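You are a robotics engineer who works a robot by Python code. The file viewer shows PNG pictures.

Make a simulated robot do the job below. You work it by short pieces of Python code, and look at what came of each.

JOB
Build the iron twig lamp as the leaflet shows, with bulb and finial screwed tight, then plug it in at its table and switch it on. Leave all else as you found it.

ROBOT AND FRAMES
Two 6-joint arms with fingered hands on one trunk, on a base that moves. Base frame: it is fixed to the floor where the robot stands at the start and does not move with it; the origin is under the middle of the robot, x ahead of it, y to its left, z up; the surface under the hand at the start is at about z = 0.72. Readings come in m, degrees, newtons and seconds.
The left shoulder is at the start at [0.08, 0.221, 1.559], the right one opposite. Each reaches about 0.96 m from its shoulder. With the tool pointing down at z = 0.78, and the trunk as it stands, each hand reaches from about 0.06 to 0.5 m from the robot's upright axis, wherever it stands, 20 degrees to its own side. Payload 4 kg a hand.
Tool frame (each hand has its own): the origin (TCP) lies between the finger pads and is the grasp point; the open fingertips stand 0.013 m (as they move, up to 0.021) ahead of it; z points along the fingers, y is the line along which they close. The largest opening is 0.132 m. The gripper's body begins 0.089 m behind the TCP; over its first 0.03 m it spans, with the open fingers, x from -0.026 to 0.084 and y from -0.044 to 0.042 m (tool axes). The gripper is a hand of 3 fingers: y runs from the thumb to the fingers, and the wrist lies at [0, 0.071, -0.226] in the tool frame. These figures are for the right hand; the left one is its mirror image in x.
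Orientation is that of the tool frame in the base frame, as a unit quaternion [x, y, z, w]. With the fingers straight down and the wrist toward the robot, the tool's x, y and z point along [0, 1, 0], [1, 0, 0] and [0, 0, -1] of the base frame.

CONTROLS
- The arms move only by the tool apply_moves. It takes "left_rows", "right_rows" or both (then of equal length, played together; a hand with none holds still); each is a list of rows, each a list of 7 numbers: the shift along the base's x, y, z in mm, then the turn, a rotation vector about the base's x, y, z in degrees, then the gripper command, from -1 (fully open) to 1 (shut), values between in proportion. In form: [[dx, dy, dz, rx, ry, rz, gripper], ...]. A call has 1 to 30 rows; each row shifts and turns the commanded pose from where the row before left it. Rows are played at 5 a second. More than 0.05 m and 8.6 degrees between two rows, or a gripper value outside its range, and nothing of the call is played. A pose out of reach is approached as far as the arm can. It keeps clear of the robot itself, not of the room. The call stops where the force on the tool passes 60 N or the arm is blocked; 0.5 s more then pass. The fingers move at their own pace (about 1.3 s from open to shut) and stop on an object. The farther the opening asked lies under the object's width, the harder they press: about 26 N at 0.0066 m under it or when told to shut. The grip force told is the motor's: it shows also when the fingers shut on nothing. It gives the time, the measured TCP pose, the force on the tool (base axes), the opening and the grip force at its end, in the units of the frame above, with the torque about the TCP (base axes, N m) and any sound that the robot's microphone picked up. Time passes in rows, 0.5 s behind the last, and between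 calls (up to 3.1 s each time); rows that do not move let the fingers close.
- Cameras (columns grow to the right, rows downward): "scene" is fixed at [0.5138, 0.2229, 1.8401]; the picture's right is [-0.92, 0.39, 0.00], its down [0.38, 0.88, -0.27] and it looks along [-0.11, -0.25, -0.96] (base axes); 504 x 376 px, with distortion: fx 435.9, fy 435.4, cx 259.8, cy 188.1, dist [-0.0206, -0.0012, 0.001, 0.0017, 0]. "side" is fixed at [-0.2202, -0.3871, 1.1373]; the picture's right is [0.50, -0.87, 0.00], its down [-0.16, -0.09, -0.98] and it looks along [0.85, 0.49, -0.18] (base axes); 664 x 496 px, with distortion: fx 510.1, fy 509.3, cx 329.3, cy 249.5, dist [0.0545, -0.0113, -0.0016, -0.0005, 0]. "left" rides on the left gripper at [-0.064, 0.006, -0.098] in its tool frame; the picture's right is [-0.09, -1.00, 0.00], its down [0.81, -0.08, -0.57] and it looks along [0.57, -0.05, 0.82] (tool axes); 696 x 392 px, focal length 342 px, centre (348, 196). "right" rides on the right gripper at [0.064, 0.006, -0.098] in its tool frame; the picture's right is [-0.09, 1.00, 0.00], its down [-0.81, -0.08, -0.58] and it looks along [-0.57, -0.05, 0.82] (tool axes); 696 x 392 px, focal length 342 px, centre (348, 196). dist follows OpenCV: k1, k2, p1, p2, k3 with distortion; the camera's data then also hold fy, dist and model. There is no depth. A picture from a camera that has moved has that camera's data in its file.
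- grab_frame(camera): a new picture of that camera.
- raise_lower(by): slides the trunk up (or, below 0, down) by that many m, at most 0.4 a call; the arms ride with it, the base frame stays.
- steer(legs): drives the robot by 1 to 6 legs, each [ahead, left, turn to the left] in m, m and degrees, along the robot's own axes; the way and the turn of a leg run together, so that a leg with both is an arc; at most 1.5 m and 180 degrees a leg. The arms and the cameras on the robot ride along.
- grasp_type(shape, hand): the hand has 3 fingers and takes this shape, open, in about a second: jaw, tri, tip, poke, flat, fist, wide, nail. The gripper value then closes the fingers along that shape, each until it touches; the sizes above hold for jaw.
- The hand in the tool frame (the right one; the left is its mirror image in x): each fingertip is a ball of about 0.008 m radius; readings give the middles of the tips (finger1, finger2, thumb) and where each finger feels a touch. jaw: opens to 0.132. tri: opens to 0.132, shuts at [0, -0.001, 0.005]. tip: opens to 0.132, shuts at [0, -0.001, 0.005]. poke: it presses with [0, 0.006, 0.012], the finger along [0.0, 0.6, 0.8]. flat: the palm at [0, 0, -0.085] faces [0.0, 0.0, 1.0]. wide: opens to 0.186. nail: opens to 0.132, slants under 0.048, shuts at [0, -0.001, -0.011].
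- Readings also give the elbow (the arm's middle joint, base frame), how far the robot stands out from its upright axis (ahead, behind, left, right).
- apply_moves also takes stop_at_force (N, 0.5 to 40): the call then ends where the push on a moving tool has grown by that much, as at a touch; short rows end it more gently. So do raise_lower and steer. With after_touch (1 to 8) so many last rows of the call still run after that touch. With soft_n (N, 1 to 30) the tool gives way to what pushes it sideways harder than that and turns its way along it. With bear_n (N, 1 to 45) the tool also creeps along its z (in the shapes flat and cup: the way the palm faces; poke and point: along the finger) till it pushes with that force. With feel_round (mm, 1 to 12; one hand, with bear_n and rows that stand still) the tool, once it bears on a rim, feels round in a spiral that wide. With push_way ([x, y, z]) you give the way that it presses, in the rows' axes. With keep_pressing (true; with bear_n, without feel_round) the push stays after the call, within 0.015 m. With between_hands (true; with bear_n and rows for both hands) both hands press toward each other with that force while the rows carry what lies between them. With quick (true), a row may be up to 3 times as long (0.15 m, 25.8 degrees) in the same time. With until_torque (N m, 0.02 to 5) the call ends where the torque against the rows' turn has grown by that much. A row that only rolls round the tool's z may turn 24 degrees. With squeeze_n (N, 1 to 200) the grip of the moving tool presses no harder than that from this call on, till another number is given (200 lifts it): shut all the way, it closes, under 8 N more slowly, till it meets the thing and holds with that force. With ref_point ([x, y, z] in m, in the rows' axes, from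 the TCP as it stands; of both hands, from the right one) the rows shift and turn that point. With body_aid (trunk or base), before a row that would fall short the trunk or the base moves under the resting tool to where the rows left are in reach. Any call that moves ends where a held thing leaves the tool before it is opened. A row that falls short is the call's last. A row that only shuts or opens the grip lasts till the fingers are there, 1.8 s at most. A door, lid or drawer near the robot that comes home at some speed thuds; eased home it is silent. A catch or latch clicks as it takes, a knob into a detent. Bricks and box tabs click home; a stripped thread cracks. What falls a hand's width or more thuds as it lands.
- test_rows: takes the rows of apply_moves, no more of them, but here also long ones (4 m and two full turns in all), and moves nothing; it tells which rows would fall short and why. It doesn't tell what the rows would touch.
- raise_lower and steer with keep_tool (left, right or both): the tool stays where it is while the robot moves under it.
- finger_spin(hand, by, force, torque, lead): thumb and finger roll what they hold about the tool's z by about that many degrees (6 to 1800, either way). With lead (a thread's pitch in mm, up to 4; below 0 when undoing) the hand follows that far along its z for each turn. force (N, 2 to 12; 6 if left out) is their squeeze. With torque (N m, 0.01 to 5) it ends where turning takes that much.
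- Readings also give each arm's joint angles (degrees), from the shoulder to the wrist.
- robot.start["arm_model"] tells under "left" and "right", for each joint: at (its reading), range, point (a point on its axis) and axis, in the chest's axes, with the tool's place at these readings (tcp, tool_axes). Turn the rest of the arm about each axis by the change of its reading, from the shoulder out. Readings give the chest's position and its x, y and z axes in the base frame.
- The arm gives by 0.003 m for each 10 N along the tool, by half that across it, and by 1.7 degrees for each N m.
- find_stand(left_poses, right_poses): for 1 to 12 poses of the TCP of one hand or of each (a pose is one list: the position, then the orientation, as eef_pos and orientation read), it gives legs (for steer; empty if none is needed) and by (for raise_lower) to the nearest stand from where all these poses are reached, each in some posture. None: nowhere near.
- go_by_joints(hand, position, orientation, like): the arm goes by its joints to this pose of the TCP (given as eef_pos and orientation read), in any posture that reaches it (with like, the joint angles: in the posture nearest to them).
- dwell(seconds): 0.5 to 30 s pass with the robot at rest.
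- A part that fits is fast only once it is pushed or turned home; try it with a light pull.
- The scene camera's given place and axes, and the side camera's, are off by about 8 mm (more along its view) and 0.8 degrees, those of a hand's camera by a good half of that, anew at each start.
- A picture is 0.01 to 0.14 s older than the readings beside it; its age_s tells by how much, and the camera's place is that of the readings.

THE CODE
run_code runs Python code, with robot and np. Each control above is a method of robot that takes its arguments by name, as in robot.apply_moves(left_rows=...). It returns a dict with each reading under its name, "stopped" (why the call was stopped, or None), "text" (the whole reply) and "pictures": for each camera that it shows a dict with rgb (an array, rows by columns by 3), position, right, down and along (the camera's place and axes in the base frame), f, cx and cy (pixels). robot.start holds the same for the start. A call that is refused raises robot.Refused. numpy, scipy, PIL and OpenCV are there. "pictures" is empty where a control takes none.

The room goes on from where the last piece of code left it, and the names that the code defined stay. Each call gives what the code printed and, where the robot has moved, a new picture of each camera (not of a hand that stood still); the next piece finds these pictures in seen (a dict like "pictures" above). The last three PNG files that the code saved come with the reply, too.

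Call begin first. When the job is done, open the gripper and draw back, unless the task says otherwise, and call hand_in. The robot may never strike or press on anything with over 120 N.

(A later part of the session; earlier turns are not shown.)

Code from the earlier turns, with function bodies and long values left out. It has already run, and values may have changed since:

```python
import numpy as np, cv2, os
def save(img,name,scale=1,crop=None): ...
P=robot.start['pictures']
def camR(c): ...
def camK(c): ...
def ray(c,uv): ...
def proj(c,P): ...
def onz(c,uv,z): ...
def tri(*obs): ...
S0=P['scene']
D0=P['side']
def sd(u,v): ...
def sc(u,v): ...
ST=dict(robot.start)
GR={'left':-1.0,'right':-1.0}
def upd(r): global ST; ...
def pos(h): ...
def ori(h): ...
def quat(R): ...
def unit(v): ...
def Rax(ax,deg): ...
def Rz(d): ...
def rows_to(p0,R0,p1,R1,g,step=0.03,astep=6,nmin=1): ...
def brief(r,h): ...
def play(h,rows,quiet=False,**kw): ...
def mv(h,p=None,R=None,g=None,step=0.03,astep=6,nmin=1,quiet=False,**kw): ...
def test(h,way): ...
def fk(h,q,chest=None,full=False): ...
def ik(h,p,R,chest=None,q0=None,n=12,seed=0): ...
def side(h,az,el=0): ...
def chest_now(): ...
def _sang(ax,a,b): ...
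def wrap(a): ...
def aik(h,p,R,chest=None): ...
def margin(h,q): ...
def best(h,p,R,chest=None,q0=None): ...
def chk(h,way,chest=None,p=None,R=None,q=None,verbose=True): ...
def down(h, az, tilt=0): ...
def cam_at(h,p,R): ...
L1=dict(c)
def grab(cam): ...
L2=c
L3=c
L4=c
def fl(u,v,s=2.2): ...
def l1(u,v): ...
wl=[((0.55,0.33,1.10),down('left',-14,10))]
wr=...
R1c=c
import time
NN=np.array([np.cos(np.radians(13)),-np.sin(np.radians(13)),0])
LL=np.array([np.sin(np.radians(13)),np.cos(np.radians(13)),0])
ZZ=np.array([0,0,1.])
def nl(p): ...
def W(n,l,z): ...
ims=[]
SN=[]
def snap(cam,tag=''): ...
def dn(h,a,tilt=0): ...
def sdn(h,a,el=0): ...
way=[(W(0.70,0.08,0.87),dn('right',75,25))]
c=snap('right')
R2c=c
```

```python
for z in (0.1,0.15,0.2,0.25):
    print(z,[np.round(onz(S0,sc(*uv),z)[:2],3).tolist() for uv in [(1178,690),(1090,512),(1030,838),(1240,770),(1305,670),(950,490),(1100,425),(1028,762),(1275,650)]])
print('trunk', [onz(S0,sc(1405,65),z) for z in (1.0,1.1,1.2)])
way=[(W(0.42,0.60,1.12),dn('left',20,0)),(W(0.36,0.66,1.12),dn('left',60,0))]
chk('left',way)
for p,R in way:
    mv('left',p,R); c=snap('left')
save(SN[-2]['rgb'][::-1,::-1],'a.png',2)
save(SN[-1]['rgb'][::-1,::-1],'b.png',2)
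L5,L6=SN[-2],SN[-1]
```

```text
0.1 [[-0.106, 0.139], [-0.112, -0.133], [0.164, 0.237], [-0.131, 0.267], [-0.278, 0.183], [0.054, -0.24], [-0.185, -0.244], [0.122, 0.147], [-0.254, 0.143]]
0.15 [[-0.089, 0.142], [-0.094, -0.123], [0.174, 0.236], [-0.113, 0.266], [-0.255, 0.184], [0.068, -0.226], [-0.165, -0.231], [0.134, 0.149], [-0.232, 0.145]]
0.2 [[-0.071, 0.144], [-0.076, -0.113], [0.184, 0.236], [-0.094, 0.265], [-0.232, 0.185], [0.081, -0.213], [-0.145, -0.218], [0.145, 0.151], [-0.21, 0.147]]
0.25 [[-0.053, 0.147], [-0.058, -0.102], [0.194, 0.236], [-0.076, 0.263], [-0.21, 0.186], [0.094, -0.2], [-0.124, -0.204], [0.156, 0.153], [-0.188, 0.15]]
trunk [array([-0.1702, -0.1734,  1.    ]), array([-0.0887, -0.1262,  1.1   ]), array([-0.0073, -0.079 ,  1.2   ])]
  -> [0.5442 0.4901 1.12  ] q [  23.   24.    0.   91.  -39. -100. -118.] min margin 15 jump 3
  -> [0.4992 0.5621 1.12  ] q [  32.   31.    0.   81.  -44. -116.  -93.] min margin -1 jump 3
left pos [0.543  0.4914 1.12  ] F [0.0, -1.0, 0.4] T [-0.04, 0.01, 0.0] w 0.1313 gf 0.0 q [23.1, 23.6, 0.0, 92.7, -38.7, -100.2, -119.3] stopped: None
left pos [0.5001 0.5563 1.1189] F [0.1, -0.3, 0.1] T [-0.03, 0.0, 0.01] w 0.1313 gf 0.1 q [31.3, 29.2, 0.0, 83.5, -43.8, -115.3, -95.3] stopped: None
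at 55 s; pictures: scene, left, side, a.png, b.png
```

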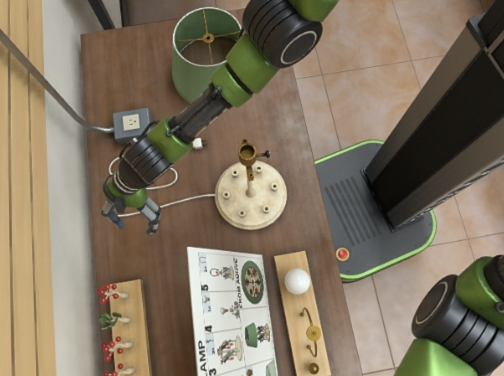

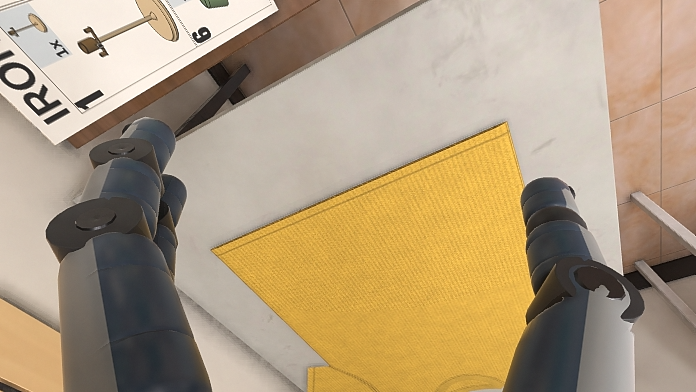

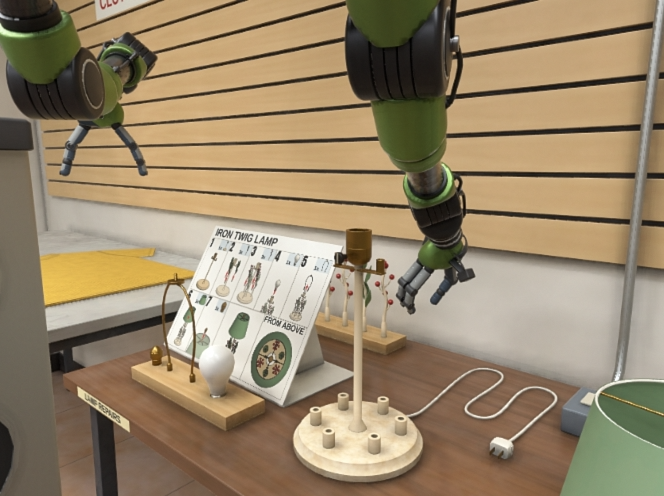

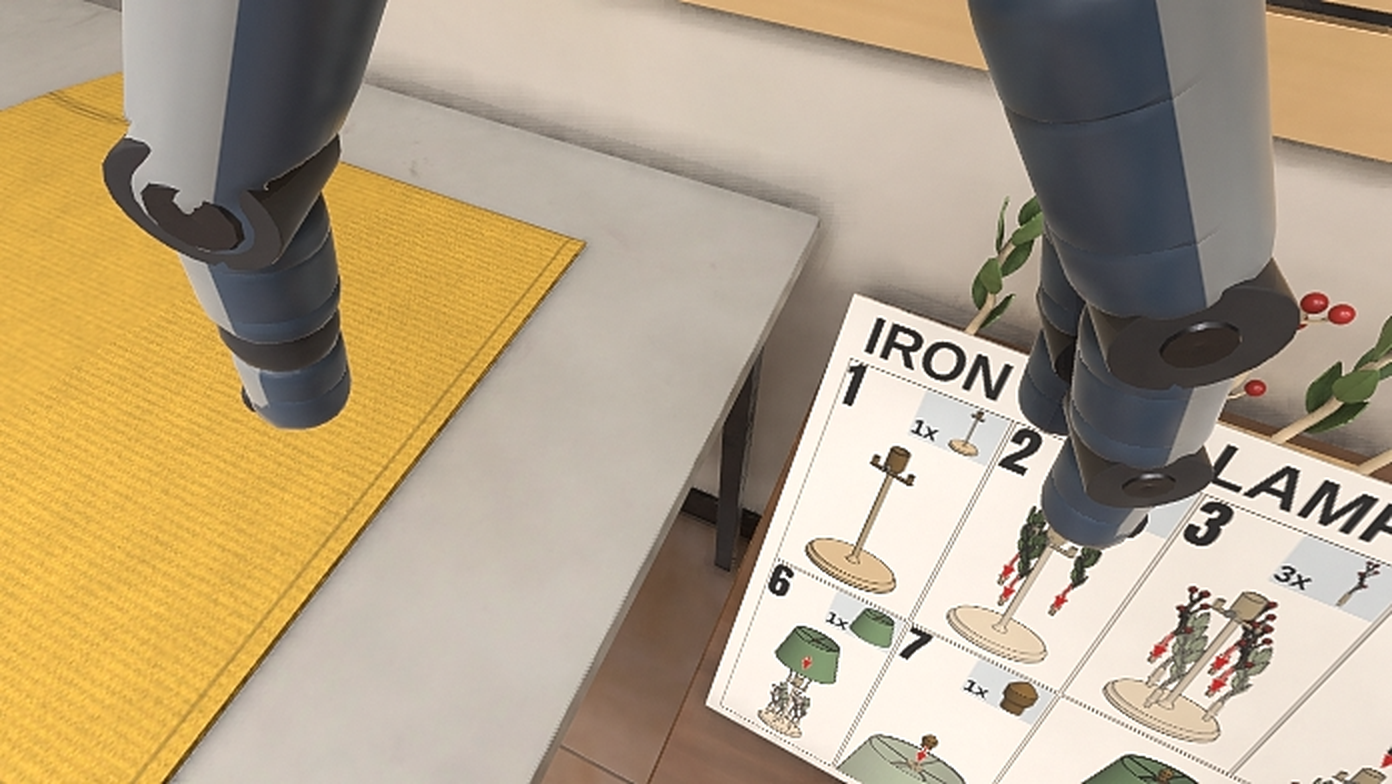

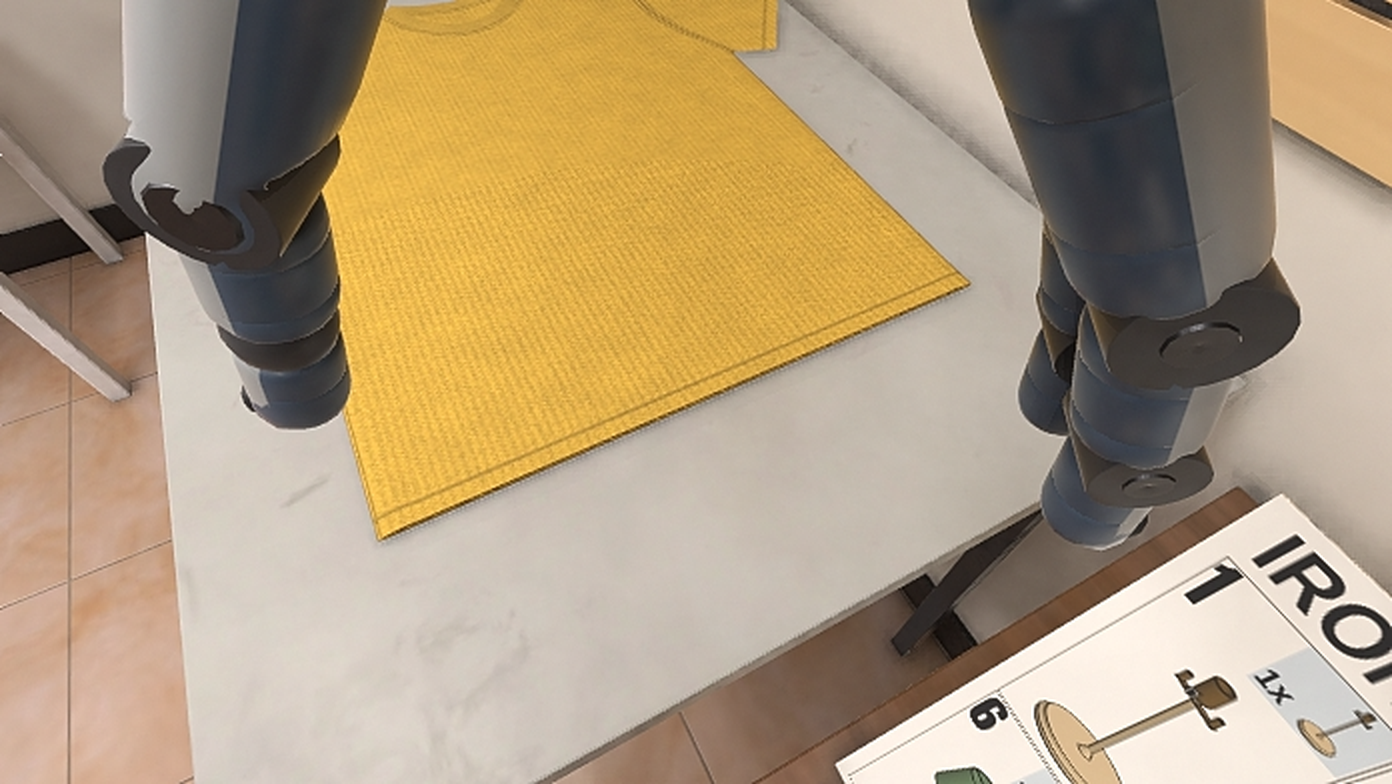

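```python
f2=lambda u,v: fl(u,v,2)
p,e=tri((L5,f2(585,241)),(L6,f2(969,285)));print('shirt corner',nl(p),e)
zg=p[2]
print('grey far corner',nl(onz(L5,f2(818,217),zg)),nl(onz(L5,f2(520,783),zg)))
print('grey front edge',nl(onz(L6,f2(195,783),zg)),nl(onz(L6,f2(147,235),zg)), nl(onz(L6,f2(528,783),zg)))
print('chair legs',nl(onz(L6,f2(122,398),0)),nl(onz(L6,f2(112,262),0)))
print('table left edge',nl(onz(L6,f2(1240,489),0.712)),nl(onz(L6,f2(870,745),0.712)))
Pl=P['left']
print('table front-left corner',nl(onz(Pl,(511,200),0.712)),'leg',nl(onz(Pl,(478,195),0.4)))
print('leaflet top-left',nl(tri((L5,f2(854,295)),(L6,f2(1284,495)))[0]))
print('leaflet top-right',nl(tri((L2,(176,334)),(S0,sc(563,741)),(D0,sd(782,160)))[0]))
print('leaflet bottom-right',nl(tri((L2,(247,47)),(L3,(270,70)),(L1,(159,46)))[0]))
print('leaflet bottom-left',nl(tri((L2,(600,91)),(L1,(497,87)),(L5,f2(707,706)))[0]))
print('wedge top',nl(tri((R2c,fl(8,90)),(R1c,fl(0,228)))[0]), [nl(onz(R2c,fl(8,90),z)) for z in (0.88,0.9,0.92)])
o,v=ray(R2c,fl(8,90));t=(0.255-o@LL)/(v@LL);print(nl(o+t*v))
print('wedge bottom',nl(onz(R2c,fl(442,603),0.715)))
print('slat bottom',nl(tri((L4,fl(700,283)),(R1c,fl(900,28)))[0]))
for nw in (0.84,0.85,0.86,0.87):
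    out=[]
    for c,uv in ((L4,fl(700,283)),(R1c,fl(900,28)),(D0,(580,255))):
        o,v=ray(c,uv);t=(nw-o@NN)/(v@NN);out.append(nl(o+t*v))
    print(nw,out)
print('wall foot',nl(onz(L5,f2(700,522),0)))
print('shade hub',nl(tri((R2c if False else seen['scene'],(208,37)),(seen['side'],(700,408)))[0]))
```

```text
shirt corner [0.7931 0.8977 0.7272] [0.0023, 0.0023]
grey far corner [0.9314 0.693  0.7272] [0.3543 0.6918 0.7272]
grey front edge [0.0772 0.7819 0.7272] [0.0745 1.344  0.7272] [0.262  0.6868 0.7272]
chair legs [-0.3811  1.9101  0.    ] [-0.3913  2.381   0.    ]
table left edge [0.8501 0.6227 0.712 ] [0.4686 0.6068 0.712 ]
table front-left corner [0.2247 0.6203 0.712 ] leg [0.059  0.7877 0.4   ]
leaflet top-left [0.6171 0.6007 0.9546]
leaflet top-right [0.5721 0.1845 0.977 ]
leaflet bottom-right [0.4271 0.1825 0.717 ]
leaflet bottom-left [0.446  0.6052 0.7134]
wedge top [0.5786 0.1907 0.9199] [array([0.2431, 0.9857, 0.88  ]), array([0.4105, 0.5899, 0.9   ]), array([0.5779, 0.1941, 0.92  ])]
[0.5521 0.255  0.9169]
wedge bottom [0.6097 0.2579 0.715 ]
slat bottom [0.9856 0.3768 0.8927]
0.84 [array([0.84  , 0.3668, 0.9683]), array([0.84  , 0.1299, 0.9534]), array([ 0.84  , -0.1425,  0.9619])]
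0.85 [array([0.85  , 0.3687, 0.9601]), array([0.85  , 0.1438, 0.9513]), array([ 0.85  , -0.1396,  0.9601])]
0.86 [array([0.86  , 0.3705, 0.9519]), array([0.86  , 0.1577, 0.9492]), array([ 0.86  , -0.1367,  0.9583])]
0.87 [array([0.87  , 0.3723, 0.9437]), array([0.87  , 0.1716, 0.947 ]), array([ 0.87  , -0.1337,  0.9564])]
wall foot [0.8584 0.7935 0.    ]
shade hub [ 0.4641 -0.363   0.887 ]
at 55 s; pictures: none, as the robot has not moved
```

```python
from scipy.spatial import cKDTree
ZT=0.714
TW=[np.array([0.8106+0.01315*i,0.0448+0.057*i,0.735]) for i in range(6)]
LC=np.array([0.417,-0.069,0])
def seg(a,b,d=0.006):
    a=np.array(a,float);b=np.array(b,float);n=int(np.linalg.norm(b-a)/d)+2
    return a+(b-a)*np.linspace(0,1,n)[:,None]
def quad(a,b,c,d,s=0.008):
    return np.vstack([seg(p,q,s) for p,q in zip(*[np.linspace(x,y,int(max(np.linalg.norm(np.array(b)-a),np.linalg.norm(np.array(c)-d))/s)+2) for x,y in ((a,b),(d,c))])])
LEAF=np.vstack([quad(W(.427,.18,.714),W(.446,.605,.714),W(.598,.598,.975),W(.578,.176,.975)),
  quad(W(.612,.255,.714),W(.624,.53,.714),W(.567,.53,.917),W(.555,.255,.917)),
  quad(W(.43,.255,.714),W(.612,.255,.714),W(.555,.255,.917),W(.554,.255,.917)),
  quad(W(.44,.53,.714),W(.624,.53,.714),W(.567,.53,.917),W(.566,.53,.917))])
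TLEAF=cKDTree(LEAF)
def dseg(p,a,b):
    ab=b-a;t=np.clip(((p-a)@ab)/(ab@ab),0,1);return np.linalg.norm(p-a-t[:,None]*ab,axis=1)
OBS=dict(rack=[0,1,2,3,4,5],lamp=[],harp=True,shade=True,bulb=True,head=1.035)
def sock(k,r=0.06): return LC+r*(np.cos(np.radians(60*k))*NN+np.sin(np.radians(60*k))*LL)
def dists(p,skip=()):
    D={}
    n=p@NN;l=p@LL;z=p[:,2]
    D['wall']=0.85-n
    def box(n0,n1,l0,l1,z0,z1):
        q=np.c_[np.maximum(n0-n,n-n1),np.maximum(l0-l,l-l1),np.maximum(z0-z,z-z1)]
        return np.linalg.norm(np.maximum(q,0),axis=1)+np.minimum(q.max(1),0)
    D['table']=box(0.23,0.86,-0.57,0.62,0.66,ZT);D['grey']=box(0.07,0.86,0.69,1.6,0.66,0.73)
    D['rackboard']=box(0.738,0.82,0.188,0.556,0.7,0.735)
    D['leaflet']=TLEAF.query(p)[0]
    D['outlet']=box(0.66,0.76,-0.27,-0.17,0.7,0.76)
    def twig(f): return np.minimum(dseg(p,f,f+[0,0,.07])-0.006,dseg(p,f+[0,0,.085],f+[0,0,.165])-0.027)
    for i in OBS['rack']: D['tw%d'%i]=twig(TW[i])
    for k in OBS['lamp']: D['ltw%d'%k]=twig(sock(k)+[0,0,0.752])
    D['stem']=dseg(p,LC+[0,0,.72],LC+[0,0,1.0])-0.007
    D['head']=np.minimum(np.minimum(dseg(p,LC+[0,0,1.0],LC+[0,0,OBS['head']-0.015])-0.026,dseg(p,LC+[0,0,.99]-.042*LL,LC+[0,0,.99]+.042*LL)-0.012),dseg(p,LC+[0,0,1.],LC+[0,0,1.]-0.04*NN)-0.01)
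    r=np.linalg.norm(p[:,:2]-LC[:2],axis=1)
    def cyl(r,R,z1): q=np.c_[r-R,z-z1];return np.linalg.norm(np.maximum(q,0),axis=1)+np.minimum(q.max(1),0)
    D['lbase']=np.minimum(cyl(r,0.092,0.735),cyl(r,0.067,0.752))
    if OBS['harp']: D['harp']=dseg(p,W(.351,.391,.75),W(.351,.391,.885))-0.05
    if OBS['bulb']: D['bulb']=dseg(p,W(.351,.277,.75),W(.351,.277,.79))-0.031
    if OBS['shade']: D['shade']=cyl(np.linalg.norm(p[:,:2]-W(.46,-.36,0)[:2],axis=1),0.11,0.89)
    for k in skip: D.pop(k,None)
    return D
def hand_spheres(h,w=0.02):
    sx=1 if h=='right' else -1
    S=[]
    ty=w/2+0.008;ky=0.043+0.25*(w-0.013)
    for x,sg in ((0.012,1),(-0.012,1),(0,-1)):
        for q in seg((x,sg*ty,0.005),(x,sg*ky,-0.036),0.008): S.append([*q,0.009])
        for q in seg((x,sg*ky,-0.036),(x,sg*0.028,-0.092),0.01): S.append([*q,0.0115])
    S+=[[0,0,-0.115,0.04],[0,0.01,-0.14,0.042],[sx*0.066,0.006,-0.104,0.024],[sx*0.045,0.006,-0.115,0.015]]
    for q in seg((0,0.012,-0.155),(0,0.055,-0.207),0.02): S.append([*q,0.04])
    S.append([0,0.071,-0.226,0.052])
    return np.array(S)
def clear_s(S,skip=()):
    D=dists(S[:,:3],skip);k=min(D,key=lambda k:(D[k]-S[:,3]).min());i=int(np.argmin(D[k]-S[:,3]))
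    return float(D[k][i]-S[i,3]),k,i
def hand_w(h,p,R,w=0.02):
    S=hand_spheres(h,w).copy();S[:,:3]=S[:,:3]@R.T+p;return S
def arm_w(h,q,chest):
    _,_,pts=fk(h,q,chest,True)
    S=[[*x,0.062] for x in seg(pts[1],pts[3],0.04)]+[[*pts[3],0.072]]
    fa=seg(pts[3],pts[5],0.025)
    S+=[[*x,r] for x,r in zip(fa,np.interp(np.linspace(0,1,len(fa)),[0,.35,.5,1],[.055,.046,.04,.045]))]
    return np.array(S)
def chest_of(n,l,hd,z): return (W(n,l,z),Rz(hd-13))
def base_ok(n,l,hd):
    c,s=np.cos(np.radians(hd)),np.sin(np.radians(hd))
    for x,y in ((-0.05,0.135),(-0.05,-0.135),(-0.22,0.135),(-0.22,-0.135)):
        nn,ll=n+c*x-s*y,l+s*x+c*y
        if nn>(0.17 if ll<0.62 else 0.02): return False
    for ln,ll in ((0.27,0.585),(0.27,-0.53),(0.12,0.74)):
        x,y=c*(ln-n)+s*(ll-l),-s*(ln-n)+c*(ll-l)
        if abs(x)<0.36 and abs(y)<0.34: return False
    return True
for i,rem in ((1,[0,2,3,4,5]),(5,[0,2,3,4]),(4,[0,2,3]),(0,[2,3]),(2,[3]),(3,[])):
    OBS['rack']=rem
    for h in ('right','left'):
      for mode in ('top','below'):
        txt=''
        for el in (10,20,30,40):
            ok=[]
            for a in range(-90,91,10):
                R=sdn(h,a,el) if mode=='top' else dn(h,a,90-el)
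                c=clear_s(hand_w(h,TW[i]+[0,0,0.023],R,0.022),('rackboard',))
                if c[0]>0.004: ok.append(a)
            txt+=' el%d:%s'%(el,ok)
        print(i,h,mode,txt)
```

```text
1 right top  el10:[] el20:[10] el30:[] el40:[]
1 right below  el10:[] el20:[] el30:[] el40:[]
1 left top  el10:[] el20:[] el30:[] el40:[]
1 left below  el10:[] el20:[] el30:[] el40:[]
5 right top  el10:[-90, -80, -70, -60, -50, -40] el20:[-90, -80, -70, -60, -50] el30:[-90, -80, -70, -60, -50] el40:[-90, -80, -70, -60]
5 right below  el10:[] el20:[] el30:[-70, -60, -50, -40, -30, -20, -10] el40:[-70, -60, -50, -40, -30, -20, -10]
5 left top  el10:[-70, -60, -50, -40, -30, -20] el20:[-70, -60, -50, -40, -30, -20, -10] el30:[-70, -60, -50, -40, -30, -20, -10] el40:[-70, -60, -50, -40, -30, -20, -10]
5 left below  el10:[] el20:[] el30:[-90, -80, -70, -60, -50] el40:[-90, -80, -70, -60]
4 right top  el10:[-90, -80, -70, -60] el20:[-90, -80, -70, -60] el30:[-90, -80, -70, -60] el40:[-90, -80, -70, -60]
4 right below  el10:[] el20:[] el30:[-70, -60, -50, -40, -30, -20] el40:[-70, -60, -50, -40, -30, -20, -10]
4 left top  el10:[-70, -60, -50, -40, -30] el20:[-70, -60, -50, -40, -30] el30:[-70, -60, -50, -40, -30, -20] el40:[-70, -60, -50, -40, -30, -20, -10]
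4 left below  el10:[] el20:[] el30:[-90, -80, -70, -60] el40:[-90, -80, -70, -60]
0 right top  el10:[0, 10, 20, 30, 40, 50, 60, 70] el20:[0, 10, 20, 30, 40, 50, 60, 70] el30:[0, 10, 20, 30, 40, 50, 60, 70] el40:[0, 10, 20, 30, 40, 50, 60, 70]
0 right below  el10:[] el20:[] el30:[-40, -30, 40, 50, 60, 70, 80, 90] el40:[-40, -30, -20, -10, 40, 50, 60, 70, 80, 90]
0 left top  el10:[-50, -40, 30, 40, 50, 60, 70, 80, 90] el20:[-50, -40, 40, 50, 60, 70, 80, 90] el30:[-40, -30, 40, 50, 60, 70, 80, 90] el40:[-40, -30, -20, -10, 40, 50, 60, 70, 80, 90]
0 left below  el10:[] el20:[] el30:[0, 10, 20, 30, 40, 50, 60, 70] el40:[0, 10, 20, 30, 40, 50, 60, 70]
2 right top  el10:[30, 40, 50, 60, 70] el20:[30, 40, 50, 60, 70] el30:[20, 30, 40, 50, 60, 70] el40:[10, 20, 30, 40, 50, 60, 70]
2 right below  el10:[] el20:[] el30:[60, 70, 80, 90] el40:[60, 70, 80, 90]
2 left top  el10:[60, 70, 80, 90] el20:[60, 70, 80, 90] el30:[60, 70, 80, 90] el40:[60, 70, 80, 90]
2 left below  el10:[] el20:[] el30:[20, 30, 40, 50, 60, 70] el40:[10, 20, 30, 40, 50, 60, 70]
3 right top  el10:[-90, -80, -70, 40, 50, 60, 70] el20:[-90, -80, -70, 40, 50, 60, 70] el30:[-90, -80, -70, 30, 40, 50, 60, 70] el40:[-90, -80, -70, -60, 10, 20, 30, 40, 50, 60, 70]
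3 right below  el10:[] el20:[] el30:[-70, -60, -50, -40, -30, 70, 80, 90] el40:[-70, -60, -50, -40, -30, -20, 60, 70, 80, 90]
3 left top  el10:[-70, -60, -50, -40, 70, 80, 90] el20:[-70, -60, -50, -40, 70, 80, 90] el30:[-70, -60, -50, -40, -30, 70, 80, 90] el40:[-70, -60, -50, -40, -30, -20, 60, 70, 80, 90]
3 left below  el10:[] el20:[] el30:[-90, -80, -70, 30, 40, 50, 60, 70] el40:[-90, -80, -70, -60, 10, 20, 30, 40, 50, 60, 70]
at 55 s; pictures: none, as the robot has not moved
```

```python
def score(h,poses,n,l,hd,z,skip=()):
    ch=chest_of(n,l,hd,z);worst=(9,None);q0=None;mg=999
    for p,R in poses:
        q,m=best(h,p,R,ch,q0)
        if q is None: return -9,None,None,None
        if q0 is None: qf=q
        q0=q;mg=min(mg,m)
        if m<3: return -1+m/1000,None,q,m
        c=clear_s(arm_w(h,q,ch),skip)
        if c[0]<worst[0]: worst=c
    return min(worst[0],0.06)+min(mg,15)*0.001,worst,np.round(qf),round(mg)
def search(h,poses,N=1500,seed=0,lr=(-0.4,1.0),top=3):
    rng=np.random.default_rng(seed);res=[]
    w0=poses[0][0]+poses[0][1]@np.array([0,0.071,-0.226]);sy=0.221 if h=='left' else -0.221
    cnt=0
    while cnt<N:
        n,l,hd,z=rng.uniform(-0.3,0.24),rng.uniform(*lr),rng.uniform(-70,70),rng.uniform(1.15,1.58)
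        if not base_ok(n,l,hd): continue
        cp,cR=chest_of(n,l,hd,z)
        if np.linalg.norm(cp+cR@[0.075,sy,0]-w0)>0.715: cnt+=0.02;continue
        cnt+=1
        s=score(h,poses,n,l,hd,z);res.append((round(s[0],3),np.round([n,l,hd,z],2).tolist(),s[1:]))
    res.sort(key=lambda r:-r[0]);return res[:top]
t=time.time()
for i,rem,h,a,el in ((1,[0,2,3,4,5],'right',10,20),(1,[0,2,3,4,5],'right',15,20),(5,[0,2,3,4],'left',-25,20),(5,[0,2,3,4],'left',-50,20),(4,[0,2,3],'left',-40,20),(4,[0,2,3],'right',-70,20),(3,[],'right',50,20)):
    OBS['rack']=rem;R=sdn(h,a,el);p=TW[i]+[0,0,0.023]
    print(i,h,a,el,'wrist',nl(p+R@[0,.071,-.226]),clear_s(hand_w(h,p,R,0.022),('rackboard',)))
    for r in search(h,[(p,R),(p+[0,0,0.04],R)],300): print('    ',r)
print(time.time()-t)
```

```text
1 right 10 20 wrist [0.5829 0.1777 0.8353] (0.005651383240098427, 'tw0', 8)
     (0.018, [0.14, -0.11, 20.29, 1.2], ((0.0032676836192063533, 'leaflet', 25), array([-38.,  28.,   0.,  60., -24., -15., 129.]), 43))
     (0.01, [0.17, -0.08, 2.4, 1.18], ((-0.005153279156900156, 'stem', 17), array([-53.,  34.,   0.,  54., -16., -14., 120.]), 52))
     (0.006, [0.1, -0.1, 39.17, 1.23], ((-0.008597684387965626, 'stem', 17), array([-15.,  19.,   0.,  69., -12., -14., 116.]), 56))
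1 right 15 20 wrist [0.593  0.1609 0.8353] (0.0009302371984102869, 'tw0', 8)
     (0.031, [0.14, -0.11, 20.29, 1.2], ((0.01619756631915381, 'stem', 17), array([-36.,  26.,   0.,  63.,   2., -15., 101.]), 61))
     (0.022, [0.17, -0.08, 2.4, 1.18], ((0.006781122903981925, 'stem', 17), array([-51.,  32.,   0.,  57.,  12., -14.,  91.]), 55))
     (0.018, [0.15, 0.22, -9.3, 1.16], ((0.0027910478824739043, 'leaflet', 24), array([-32.,   8.,   0.,  94.,  51., -43.,  51.]), 48))
5 left -25 20 wrist [0.6172 0.6726 0.8353] (0.022013587833940813, 'table', 0)
     (0.038, [-0.24, 0.59, -62.49, 1.17], ((0.022531240213743427, 'leaflet', 22), array([ 67.,  48.,   0.,  28.,  78., -69.,   5.]), 26))
     (0.034, [-0.18, 0.47, -37.88, 1.2], ((0.01897750731534379, 'leaflet', 22), array([ 45.,  44.,   0.,  32.,  78., -71.,   3.]), 30))
     (0.032, [-0.21, 0.53, -58.19, 1.2], ((0.016524977375497713, 'leaflet', 22), array([ 66.,  42.,   0.,  35.,  78., -72.,   4.]), 33))
5 left -50 20 wrist [0.6976 0.7268 0.8353] (0.022013587833940813, 'table', 0)
     (0.034, [-0.09, 0.46, -47.83, 1.16], ((0.028636835865570233, 'leaflet', 17), array([  65.,   37.,    0.,   50.,   73., -107.,    6.]), 6))
     (0.027, [-0.07, 0.41, -45.0, 1.21], ((0.022339548554555735, 'leaflet', 18), array([  66.,   41.,    0.,   36.,   69., -108.,   -6.]), 4))
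     (0.023, [-0.1, 0.4, -46.8, 1.18], ((0.019948784345142925, 'leaflet', 18), array([  69.,   47.,    0.,   29.,   69., -108.,   -7.]), 3))
4 left -40 20 wrist [0.6627 0.6509 0.8353] (0.022013587833940813, 'table', 0)
     (0.006, [-0.14, 0.42, -34.9, 1.18], ((-0.00858907063852598, 'leaflet', 21), array([ 44.,  46.,   0.,  30.,  75., -87.,  -0.]), 25))
     (0.006, [-0.17, 0.54, -66.93, 1.19], ((-0.009494179495574372, 'leaflet', 21), array([ 76.,  43.,   0.,  35.,  75., -88.,   2.]), 25))
     (0.005, [-0.17, 0.46, -47.92, 1.18], ((-0.010103859267325196, 'leaflet', 21), array([ 57.,  47.,   0.,  28.,  75., -87.,  -1.]), 25))
4 right -70 20 wrist [0.6404 0.6353 0.8353] (0.022013587833940813, 'table', 15)
     (0.046, [-0.12, 0.99, 52.42, 1.19], ((0.03114821183872811, 'leaflet', 24), array([ 80.,  41.,   0.,  40.,  -3.,  -6., 106.]), 27))
     (0.042, [-0.14, 0.99, 46.97, 1.18], ((0.02726540546189317, 'leaflet', 23), array([ 72.,  45.,   0.,  35., -36.,  -6., 140.]), 32))
     (-0.02, [0.05, 0.17, 63.61, 1.18], ((-0.03519583875051466, 'leaflet', 21), array([  9.,  44.,   0.,  35., 104.,  80.,  22.]), 33))
3 right 50 20 wrist [0.6976 0.1932 0.8353] (0.022013587833940813, 'table', 15)
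     (0.034, [0.15, -0.09, 23.84, 1.18], ((0.019231140314862782, 'head', 8), array([-26.,  38.,   0.,  46.,  74., -42.,  20.]), 44))
     (0.024, [0.08, -0.12, 43.02, 1.17], ((0.009130962774657997, 'stem', 11), array([ -3.,  36.,   0.,  51.,  72., -46.,  24.]), 49))
     (0.019, [0.17, -0.07, 7.8, 1.16], ((0.0037297156860810615, 'head', 9), array([-40.,  48.,   0.,  32.,  79., -43.,  15.]), 30))
15.814570665359497
at 55 s; pictures: none, as the robot has not moved
```

```python
t=time.time()
OBS['rack']=[0,1,2,3,4,5]
for h in ('right','left'):
  for el in (45,50,55):
    for a in ((-20,0,20) if h=='right' else (0,20)):
        i=1 if h=='right' else 4
        R=dn(h,a,90-el);p=TW[i]+[0,0,0.023]
        S=hand_w(h,p,R,0.022)
        own=(dseg(S[:,:3],TW[i]+[0,0,.085],TW[i]+[0,0,.165])-0.027-S[:,3]).min()
        print(h,el,a,'wrist',nl(p+R@[0,.071,-.226]),clear_s(S,('rackboard','tw%d'%i)),'own %.3f'%own)
        for r in search(h,[(p,R),(p+[0,0,0.04],R)],150,top=2): print('    ',r)
print(time.time()-t)
```

```text
right 45 -20 wrist [0.6539 0.4059 0.9178] (-0.014769984030429215, 'tw2', 25) own 0.013
     (-0.018, [0.04, 0.28, 55.3, 1.48], ((-0.03282894826695968, 'leaflet', 22), array([ 29.,  23.,   0.,  31., -60., -76.,   1.]), 29))
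     (-0.02, [0.05, 0.15, 45.56, 1.37], ((-0.03226543761093993, 'leaflet', 21), array([  3.,  30.,   0.,  40., -51., -97.,  -4.]), 12))
right 45 0 wrist [0.6199 0.3555 0.9178] (-0.00313794279099764, 'tw2', 23) own 0.013
     (-0.018, [-0.08, 0.29, 60.73, 1.42], ((-0.03328066991188616, 'leaflet', 24), array([ 48.,  24.,   0.,  41., -67., -54., -23.]), 39))
     (-0.018, [-0.08, 0.31, 59.42, 1.43], ((-0.03317639228893357, 'leaflet', 24), array([ 48.,  26.,   0.,  35., -69., -52., -20.]), 33))
right 45 20 wrist [0.6053 0.2966 0.9178] (-0.006350552327501157, 'tw0', 38) own 0.013
     (-0.019, [0.01, 0.08, 36.2, 1.36], ((-0.0343241035082805, 'leaflet', 24), array([ -5.,  30.,   0.,  42., -61., -65., -27.]), 40))
     (-0.019, [0.15, 0.18, 19.14, 1.44], ((-0.03430556860234116, 'leaflet', 24), array([-25.,  14.,   0.,  52., -63., -65., -20.]), 46))
right 50 -20 wrist [0.6675 0.4009 0.9311] (-0.017802878237600395, 'tw2', 25) own 0.007
     (-0.006, [0.04, 0.28, 55.3, 1.48], ((-0.02052979713691038, 'leaflet', 22), array([ 30.,  23.,   0.,  34., -56., -77.,  -6.]), 31))
     (-0.017, [0.04, 0.18, 38.62, 1.37], ((-0.030422905695562264, 'leaflet', 21), array([ -0.,  35.,   0.,  35., -49., -94.,  -9.]), 14))
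right 50 0 wrist [0.6345 0.3555 0.9311] (-0.006250835174354104, 'tw2', 24) own 0.007
     (-0.018, [0.15, 0.18, 19.14, 1.44], ((-0.03293229791271206, 'leaflet', 23), array([-28.,  28.,   0.,  32., -54., -80.,  -8.]), 28))
     (-0.019, [0.08, 0.22, -9.36, 1.23], ((-0.03429836657333902, 'leaflet', 23), array([-45.,  47.,   0.,  38., -54., -85., -34.]), 25))
right 50 20 wrist [0.6189 0.3015 0.9311] (-0.008943843040647853, 'tw0', 40) own 0.007
     (-0.018, [0.05, 0.14, 56.76, 1.49], ((-0.03252327994108124, 'leaflet', 24), array([ 24.,  15.,   0.,  44., -66., -54., -23.]), 42))
     (-0.018, [0.03, 0.08, 67.61, 1.47], ((-0.032588705368297305, 'leaflet', 24), array([ 34.,  16.,   0.,  46., -64., -55., -26.]), 44))
right 55 -20 wrist [0.6822 0.3955 0.9431] (-0.019836334542049572, 'tw2', 25) own -0.001
     (0.009, [0.04, 0.28, 55.3, 1.48], ((-0.006194592209049055, 'leaflet', 22), array([ 32.,  23.,   0.,  36., -52., -78., -13.]), 30))
     (-0.007, [0.04, 0.18, 38.62, 1.37], ((-0.019799767318073196, 'leaflet', 21), array([  1.,  36.,   0.,  35., -46., -95., -14.]), 13))
right 55 0 wrist [0.6501 0.3555 0.9431] (-0.009439216856086754, 'tw2', 24) own -0.001
     (-0.003, [0.15, 0.18, 19.14, 1.44], ((-0.017791879612474325, 'leaflet', 23), array([-26.,  29.,   0.,  33., -51., -81., -14.]), 27))
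     (-0.006, [0.05, 0.2, 33.81, 1.44], ((-0.02080928107773533, 'leaflet', 23), array([ -3.,  33.,   0.,  27., -55., -73., -17.]), 25))
right 55 20 wrist [0.6336 0.3069 0.9431] (-0.012714376790680729, 'tw0', 40) own -0.001
     (-0.01, [0.08, 0.12, 39.72, 1.48], ((-0.02498332289808556, 'leaflet', 23), array([ -1.,  26.,   0.,  30., -61., -60., -21.]), 28))
     (-0.016, [-0.11, 0.2, 65.25, 1.39], ((-0.03120590901768077, 'leaflet', 24), array([ 51.,  29.,   0.,  42., -54., -48., -54.]), 40))
left 45 0 wrist [0.6199 0.389  0.9178] (-0.0031290715937968006, 'tw3', 8) own 0.013
     (-0.017, [0.15, 0.1, -12.34, 1.53], ((-0.03219643295120759, 'leaflet', 24), array([ 28.,  14.,   0.,  35., -96., -29.,  -6.]), 33))
     (-0.018, [-0.0, 0.34, -50.78, 1.51], ((-0.03287386319460752, 'leaflet', 24), array([ 47.,  22.,   0.,  25., -85., -43.,  -4.]), 23))
left 45 20 wrist [0.6538 0.3386 0.9178] (-0.01475842486623924, 'tw3', 10) own 0.013
     (-0.017, [0.01, 0.23, -46.05, 1.48], ((-0.03208239472701652, 'leaflet', 22), array([ 47.,  22.,   0.,  32., -72., -56.,  -9.]), 30))
     (-0.018, [0.15, 0.07, 6.63, 1.46], ((-0.03335209698065227, 'leaflet', 22), array([ -2.,  25.,   0.,  30., -72., -53., -12.]), 28))
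left 50 0 wrist [0.6344 0.389  0.9311] (-0.0062394020781001355, 'tw3', 9) own 0.007
     (-0.015, [0.08, 0.19, -36.09, 1.54], ((-0.03019745551190471, 'leaflet', 23), array([ 46.,  17.,   0.,  29., -89., -33., -10.]), 27))
     (-0.016, [0.07, 0.16, -1.08, 1.44], ((-0.031475837764590675, 'leaflet', 23), array([  2.,  26.,   0.,  36., -65., -44., -34.]), 34))
left 50 20 wrist [0.6675 0.3436 0.9311] (-0.017793169248067595, 'tw3', 10) own 0.007
     (0.01, [0.12, 0.03, -32.22, 1.52], ((-0.004773533283870819, 'leaflet', 22), array([ 57.,  22.,   0.,  26., -83., -38., -13.]), 24))
     (0.008, [0.15, 0.1, -12.34, 1.53], ((-0.007389519045558832, 'leaflet', 22), array([ 20.,  21.,   0.,  27., -74., -50.,  -9.]), 25))
left 55 0 wrist [0.6501 0.389  0.9431] (-0.009428930399479701, 'tw3', 9) own -0.001
     (-0.002, [0.12, 0.03, -32.22, 1.52], ((-0.016949929608674204, 'leaflet', 23), array([ 63.,  19.,   0.,  33., -78., -19., -39.]), 31))
     (-0.002, [0.08, 0.19, -36.09, 1.54], ((-0.01675430769963447, 'leaflet', 23), array([ 46.,  18.,   0.,  31., -78., -35., -24.]), 29))
left 55 20 wrist [0.6822 0.3489 0.9431] (-0.019829681405503324, 'tw3', 10) own -0.001
     (0.025, [0.12, 0.03, -32.22, 1.52], ((0.010184675013604073, 'leaflet', 22), array([ 56.,  23.,   0.,  27., -74., -39., -24.]), 25))
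     (0.022, [0.15, 0.1, -12.34, 1.53], ((0.006636056281649691, 'leaflet', 22), array([ 20.,  22.,   0.,  28., -68., -51., -18.]), 26))
19.009753465652466
at 55 s; pictures: none, as the robot has not moved
```

```python
ct=cam_at('right',np.zeros(3),np.eye(3))
def onx(c,uv,x): o,v=ray(c,uv);return o+v*(x-o[0])/v[0]
print('w.052 PIP',onx(ct,fl(275,437),0.022),'DIP',onx(ct,fl(452,572),0.021),'thumb',onx(ct,fl(1295,290),0.010))
print('disc edges',onx(ct,fl(175,420),0.021),onx(ct,fl(378,450),0.021),onx(ct,fl(395,567),0.020),onx(ct,fl(515,575),0.02))
print('w.013 PIP',onx(ct,fl(187,207,1),0.022),'DIP',onx(ct,fl(268,257,1),0.021),'thumb',onx(ct,fl(535,148,1),0.010),'thumb dip',onx(ct,fl(432,188,1),0.0))
print('open PIP',onx(ct,fl(210,430),0.022),'DIP',onx(ct,fl(265,572),0.021),'thumb',onx(ct,fl(1315,280),0.010))
print('prox link',onx(ct,fl(165,20),0.012),onx(ct,fl(490,20),0.012),onx(ct,fl(1085,5),0.0),onx(ct,fl(1382,5),0.0))
way=[(W(0.40,0.55,1.15),dn('left',0,0)),(W(0.36,0.42,1.15),dn('left',-60,15))]
chk('left',way)
for p,R in way: mv('left',p,R)
c=snap('left');L7=c
save(c['rgb'][::-1,::-1],'a.png',2)
```

```text
w.052 PIP [ 0.022   0.0434 -0.0406] DIP [ 0.021   0.0386 -0.0089] thumb [ 0.01   -0.0593 -0.0375]
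disc edges [ 0.021   0.0509 -0.0428] [ 0.021   0.0365 -0.036 ] [ 0.02    0.0455 -0.0096] [ 0.02    0.0322 -0.0044]
w.013 PIP [ 0.022   0.0331 -0.0361] DIP [ 0.021   0.0219 -0.0075] thumb [ 0.01   -0.0481 -0.033 ] thumb dip [ 0.     -0.0303 -0.005 ]
open PIP [ 0.022   0.048  -0.0423] DIP [ 0.021   0.059  -0.0131] thumb [ 0.01   -0.0607 -0.0388]
prox link [ 0.012   0.0367 -0.0717] [ 0.012   0.0167 -0.0708] [ 0.     -0.0299 -0.0639] [ 0.     -0.0574 -0.0627]
  -> [0.5135 0.4459 1.15  ] q [  20.   17.    0.  108.  -33.  -99. -136.] min margin 1 jump 3
  -> [0.4453 0.3283 1.15  ] q [  27.   -2.    0.  131.   18.  -90. -178.] min margin -6 jump 4
left pos [0.5132 0.4469 1.1517] F [0.7, 0.6, 0.1] T [-0.03, 0.01, -0.01] w 0.1313 gf 0.0 q [20.5, 16.5, 0.0, 109.2, -33.0, -98.9, -136.4] stopped: None
left pos [0.4551 0.3388 1.149 ] F [0.3, 0.4, -0.8] T [0.03, -0.02, 0.02] w 0.1313 gf 0.0 q [25.6, -1.1, 0.0, 130.5, 11.6, -89.3, -172.6] stopped: None
at 60 s; pictures: scene, left, side, a.png
```

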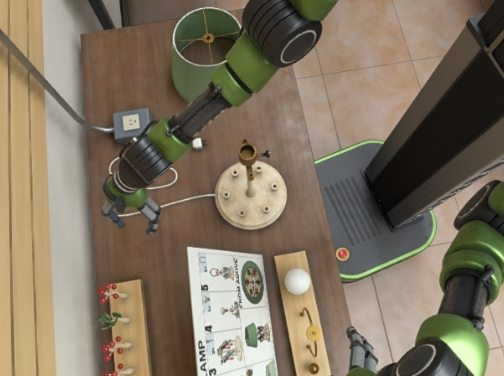

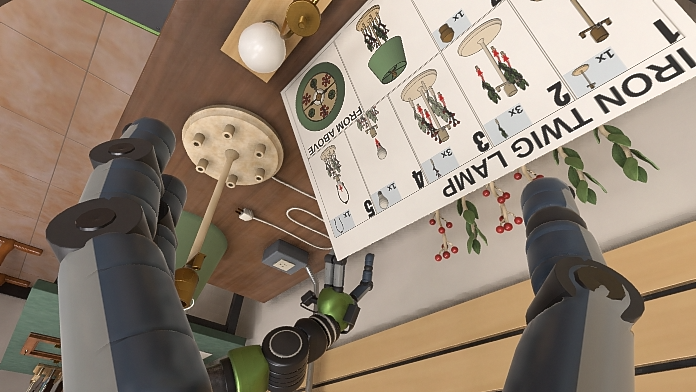

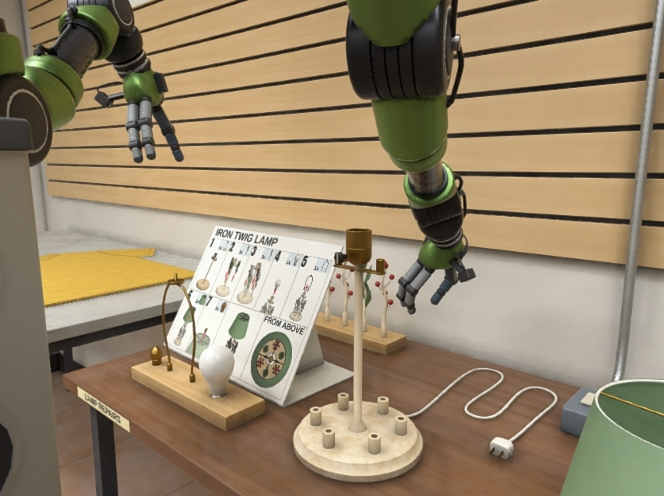

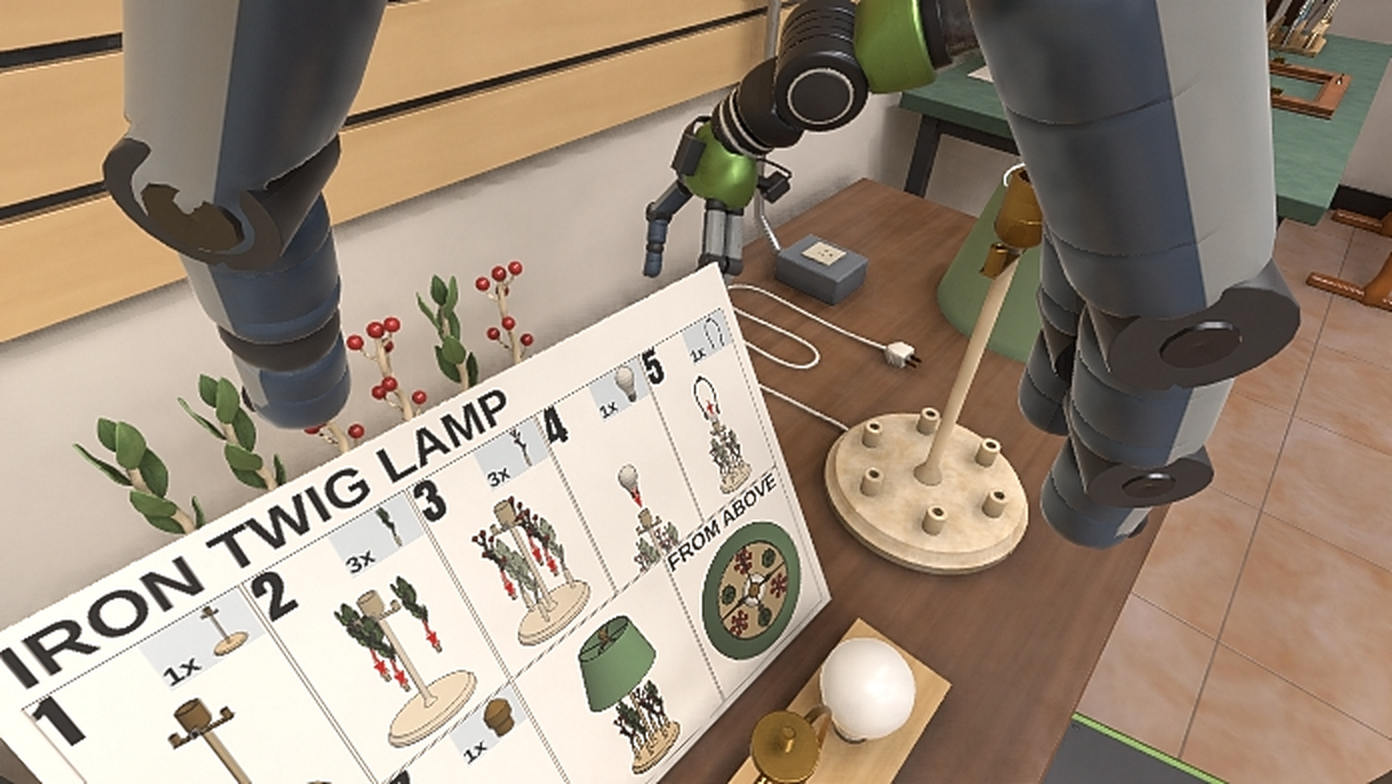

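```python
from functools import lru_cache
@lru_cache(None)
def hand_spheres(h,w=0.02):
    sx=1 if h=='right' else -1
    S=[];e=w-0.013;ty=w/2+0.008
    e1=min(e,0.05)
    for x in (0.012,-0.012):
        pts=[(x,ty,0.005),(x,0.0219+0.42*e1+0.2*(e-e1),-0.008),(x,0.033+0.26*e1+0.03*(e-e1),-0.037),(x,0.022,-0.09)]
        for a,b,r in zip(pts[:-1],pts[1:],(0.0085,0.0095,0.0115)):
            for q in seg(a,b,0.008): S.append([*q,r])
    pts=[(0,-ty,0.004),(0,-0.030-0.45*e1-0.2*(e-e1),-0.008),(0,-0.048-0.26*e1,-0.034),(0,-0.03,-0.09)]
    for a,b,r in zip(pts[:-1],pts[1:],(0.0085,0.0105,0.013)):
        for q in seg(a,b,0.008): S.append([*q,r])
    S+=[[0,0.014,-0.115,0.032],[0,-0.014,-0.115,0.032],[0,0.005,-0.135,0.038],[sx*0.068,0.006,-0.104,0.022],[sx*0.045,0.006,-0.115,0.015],[0,-0.04,-0.125,0.02]]
    for q in seg((0,0.012,-0.155),(0,0.055,-0.207),0.02): S.append([*q,0.039])
    S.append([0,0.071,-0.226,0.052])
    return np.array(S)
def chest_w(ch):
    cp,cR=ch
    return np.array([[*(cp+cR@[x,y,z]),r] for x,y,z,r in [(0,0,0,.14),(0,.12,0,.13),(0,-.12,0,.13),(0,0,-.14,.12),(.075,.22,.03,.085),(.075,-.22,.03,.085)]])
def evalx(h,x,pt,orient,lifts=((0,0.0),(0,0.04),(-0.04,0.0)),skip=('rackboard',),w=0.024,own=(),verbose=False):
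    a,el,n,l,hd,z=x
    R=orient(h,a,el);ch=chest_of(n,l,hd,z)
    if not base_ok(n,l,hd): return -1
    q0=None;out=[];mg=99
    for back,up in lifts:
        p=pt+[0,0,up]+back*unit([R[0,2],R[1,2],0])
        q,m=best(h,p,R,ch,q0)
        if q is None: return -0.9
        q0=q;mg=min(mg,m,q[3]-12)
        Sh=hand_w(h,p,R,w)
        nf=len(Sh)-(6+len(seg((0,0.012,-0.155),(0,0.055,-0.207),0.02))+1)
        cf=clear_s(Sh[:nf],skip+own+('table','lbase'))
        cb=clear_s(np.vstack([Sh[nf:],arm_w(h,q,ch),chest_w(ch)]),own)
        out+=[cf[0]*3,cb[0]]
        if verbose: print('    q',np.round(q),'fing',cf,'body',cb)
    return min(min(out),0.05,mg*0.003)+0.1*min(np.mean(out),0.05)-0.0002*max(el-15,0)
def optim(h,pt,orient,x0s,bounds,iters=500,seed=0,**kw):
    rng=np.random.default_rng(seed);lo,hi=np.array(bounds,float).T;bestr=(-9,None)
    for x0 in x0s:
        x=np.clip(np.array(x0,float),lo,hi);f=evalx(h,x,pt,orient,**kw);sg=np.array([5,3,.03,.04,8,.04])
        for it in range(iters):
            y=np.clip(x+sg*rng.normal(size=6)*(rng.random(6)<0.6)*rng.choice([0.3,1,2]),lo,hi);g=evalx(h,y,pt,orient,**kw)
            if g>f: x,f=y,g
        print('  %.4f'%f,np.round(x,3).tolist())
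        if f>bestr[0]: bestr=(f,x)
    evalx(h,bestr[1],pt,orient,verbose=True,**kw)
    return bestr[1]
B=[(-100,100),(10,30),(-0.3,0.22),(-0.4,1.1),(-80,80),(1.15,1.58)]
t=time.time()
OBS['rack']=[0,2,3,4,5]
print('twig1');X1=optim('right',TW[1]+[0,0,.022],sdn,[(25,20,.14,-.11,20,1.25),(25,20,.12,.15,30,1.45)],B,300)
OBS['rack']=[0,2,3,4]
print('twig5');X5=optim('left',TW[5]+[0,0,.022],sdn,[(-35,20,-.18,.47,-38,1.2),(-35,20,.1,.2,-10,1.4)],B,300)
OBS['rack']=[0,2,3]
print('twig4');X4=optim('left',TW[4]+[0,0,.022],sdn,[(-50,20,-.14,.47,-48,1.2),(-55,20,.1,.2,-10,1.4)],B,300)
print(time.time()-t)
```

```text
twig1
  -0.0212 [10.337, 10.0, 0.116, -0.2, 35.491, 1.155]
  -0.0236 [6.473, 22.707, 0.152, -0.098, 27.026, 1.273]
    q [-27.  34.   0.  51. 102.  12.  -4.] fing (0.012548909436260131, 'tw0', 5) body (-0.002709395321778739, 'leaflet', 7)
    q [-27.  33.   0.  59. 131.  15. -34.] fing (-0.007522936833184885, 'tw0', 5) body (0.00625735463948663, 'leaflet', 7)
    q [-30.  29.   0.  59. 112.  16. -14.] fing (0.029277253576043195, 'tw0', 0) body (-0.021962138304398856, 'leaflet', 6)
twig5
  0.0476 [-46.6, 20.075, -0.165, 0.536, -54.954, 1.154]
  0.0123 [-46.186, 25.68, 0.173, 0.236, 3.689, 1.341]
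    q [ 66.  50.   0.  27.  73. -95.  -1.] fing (0.029194222114542645, 'tw4', 32) body (0.04913917206845471, 'rackboard', 1)
    q [ 66.  47.   0.  41.  74. -98.   9.] fing (0.014532276383770016, 'tw4', 32) body (0.05311654767447217, 'leaflet', 32)
    q [  69.   42.    0.   42.   73. -100.    5.] fing (0.06679781313348346, 'tw4', 32) body (0.04609471248995071, 'grey', 6)
twig4
  0.0200 [-48.391, 10.918, -0.15, 0.513, -47.861, 1.15]
  -0.0283 [-46.685, 13.099, 0.087, 0.186, -26.461, 1.287]
    q [ 54.  49.   0.  24.  80. -92. -10.] fing (0.02954782302946933, 'tw3', 32) body (0.014952488949227655, 'leaflet', 31)
    q [ 54.  44.   0.  41.  81. -94.   1.] fing (0.014546313536788005, 'tw3', 32) body (0.0156723571463595, 'leaflet', 32)
    q [ 57.  40.   0.  41.  80. -97.  -3.] fing (0.04980299926287014, 'leaflet', 49) body (0.017803481100641387, 'grey', 11)
27.961881160736084
at 60 s; pictures: none, as the robot has not moved
```

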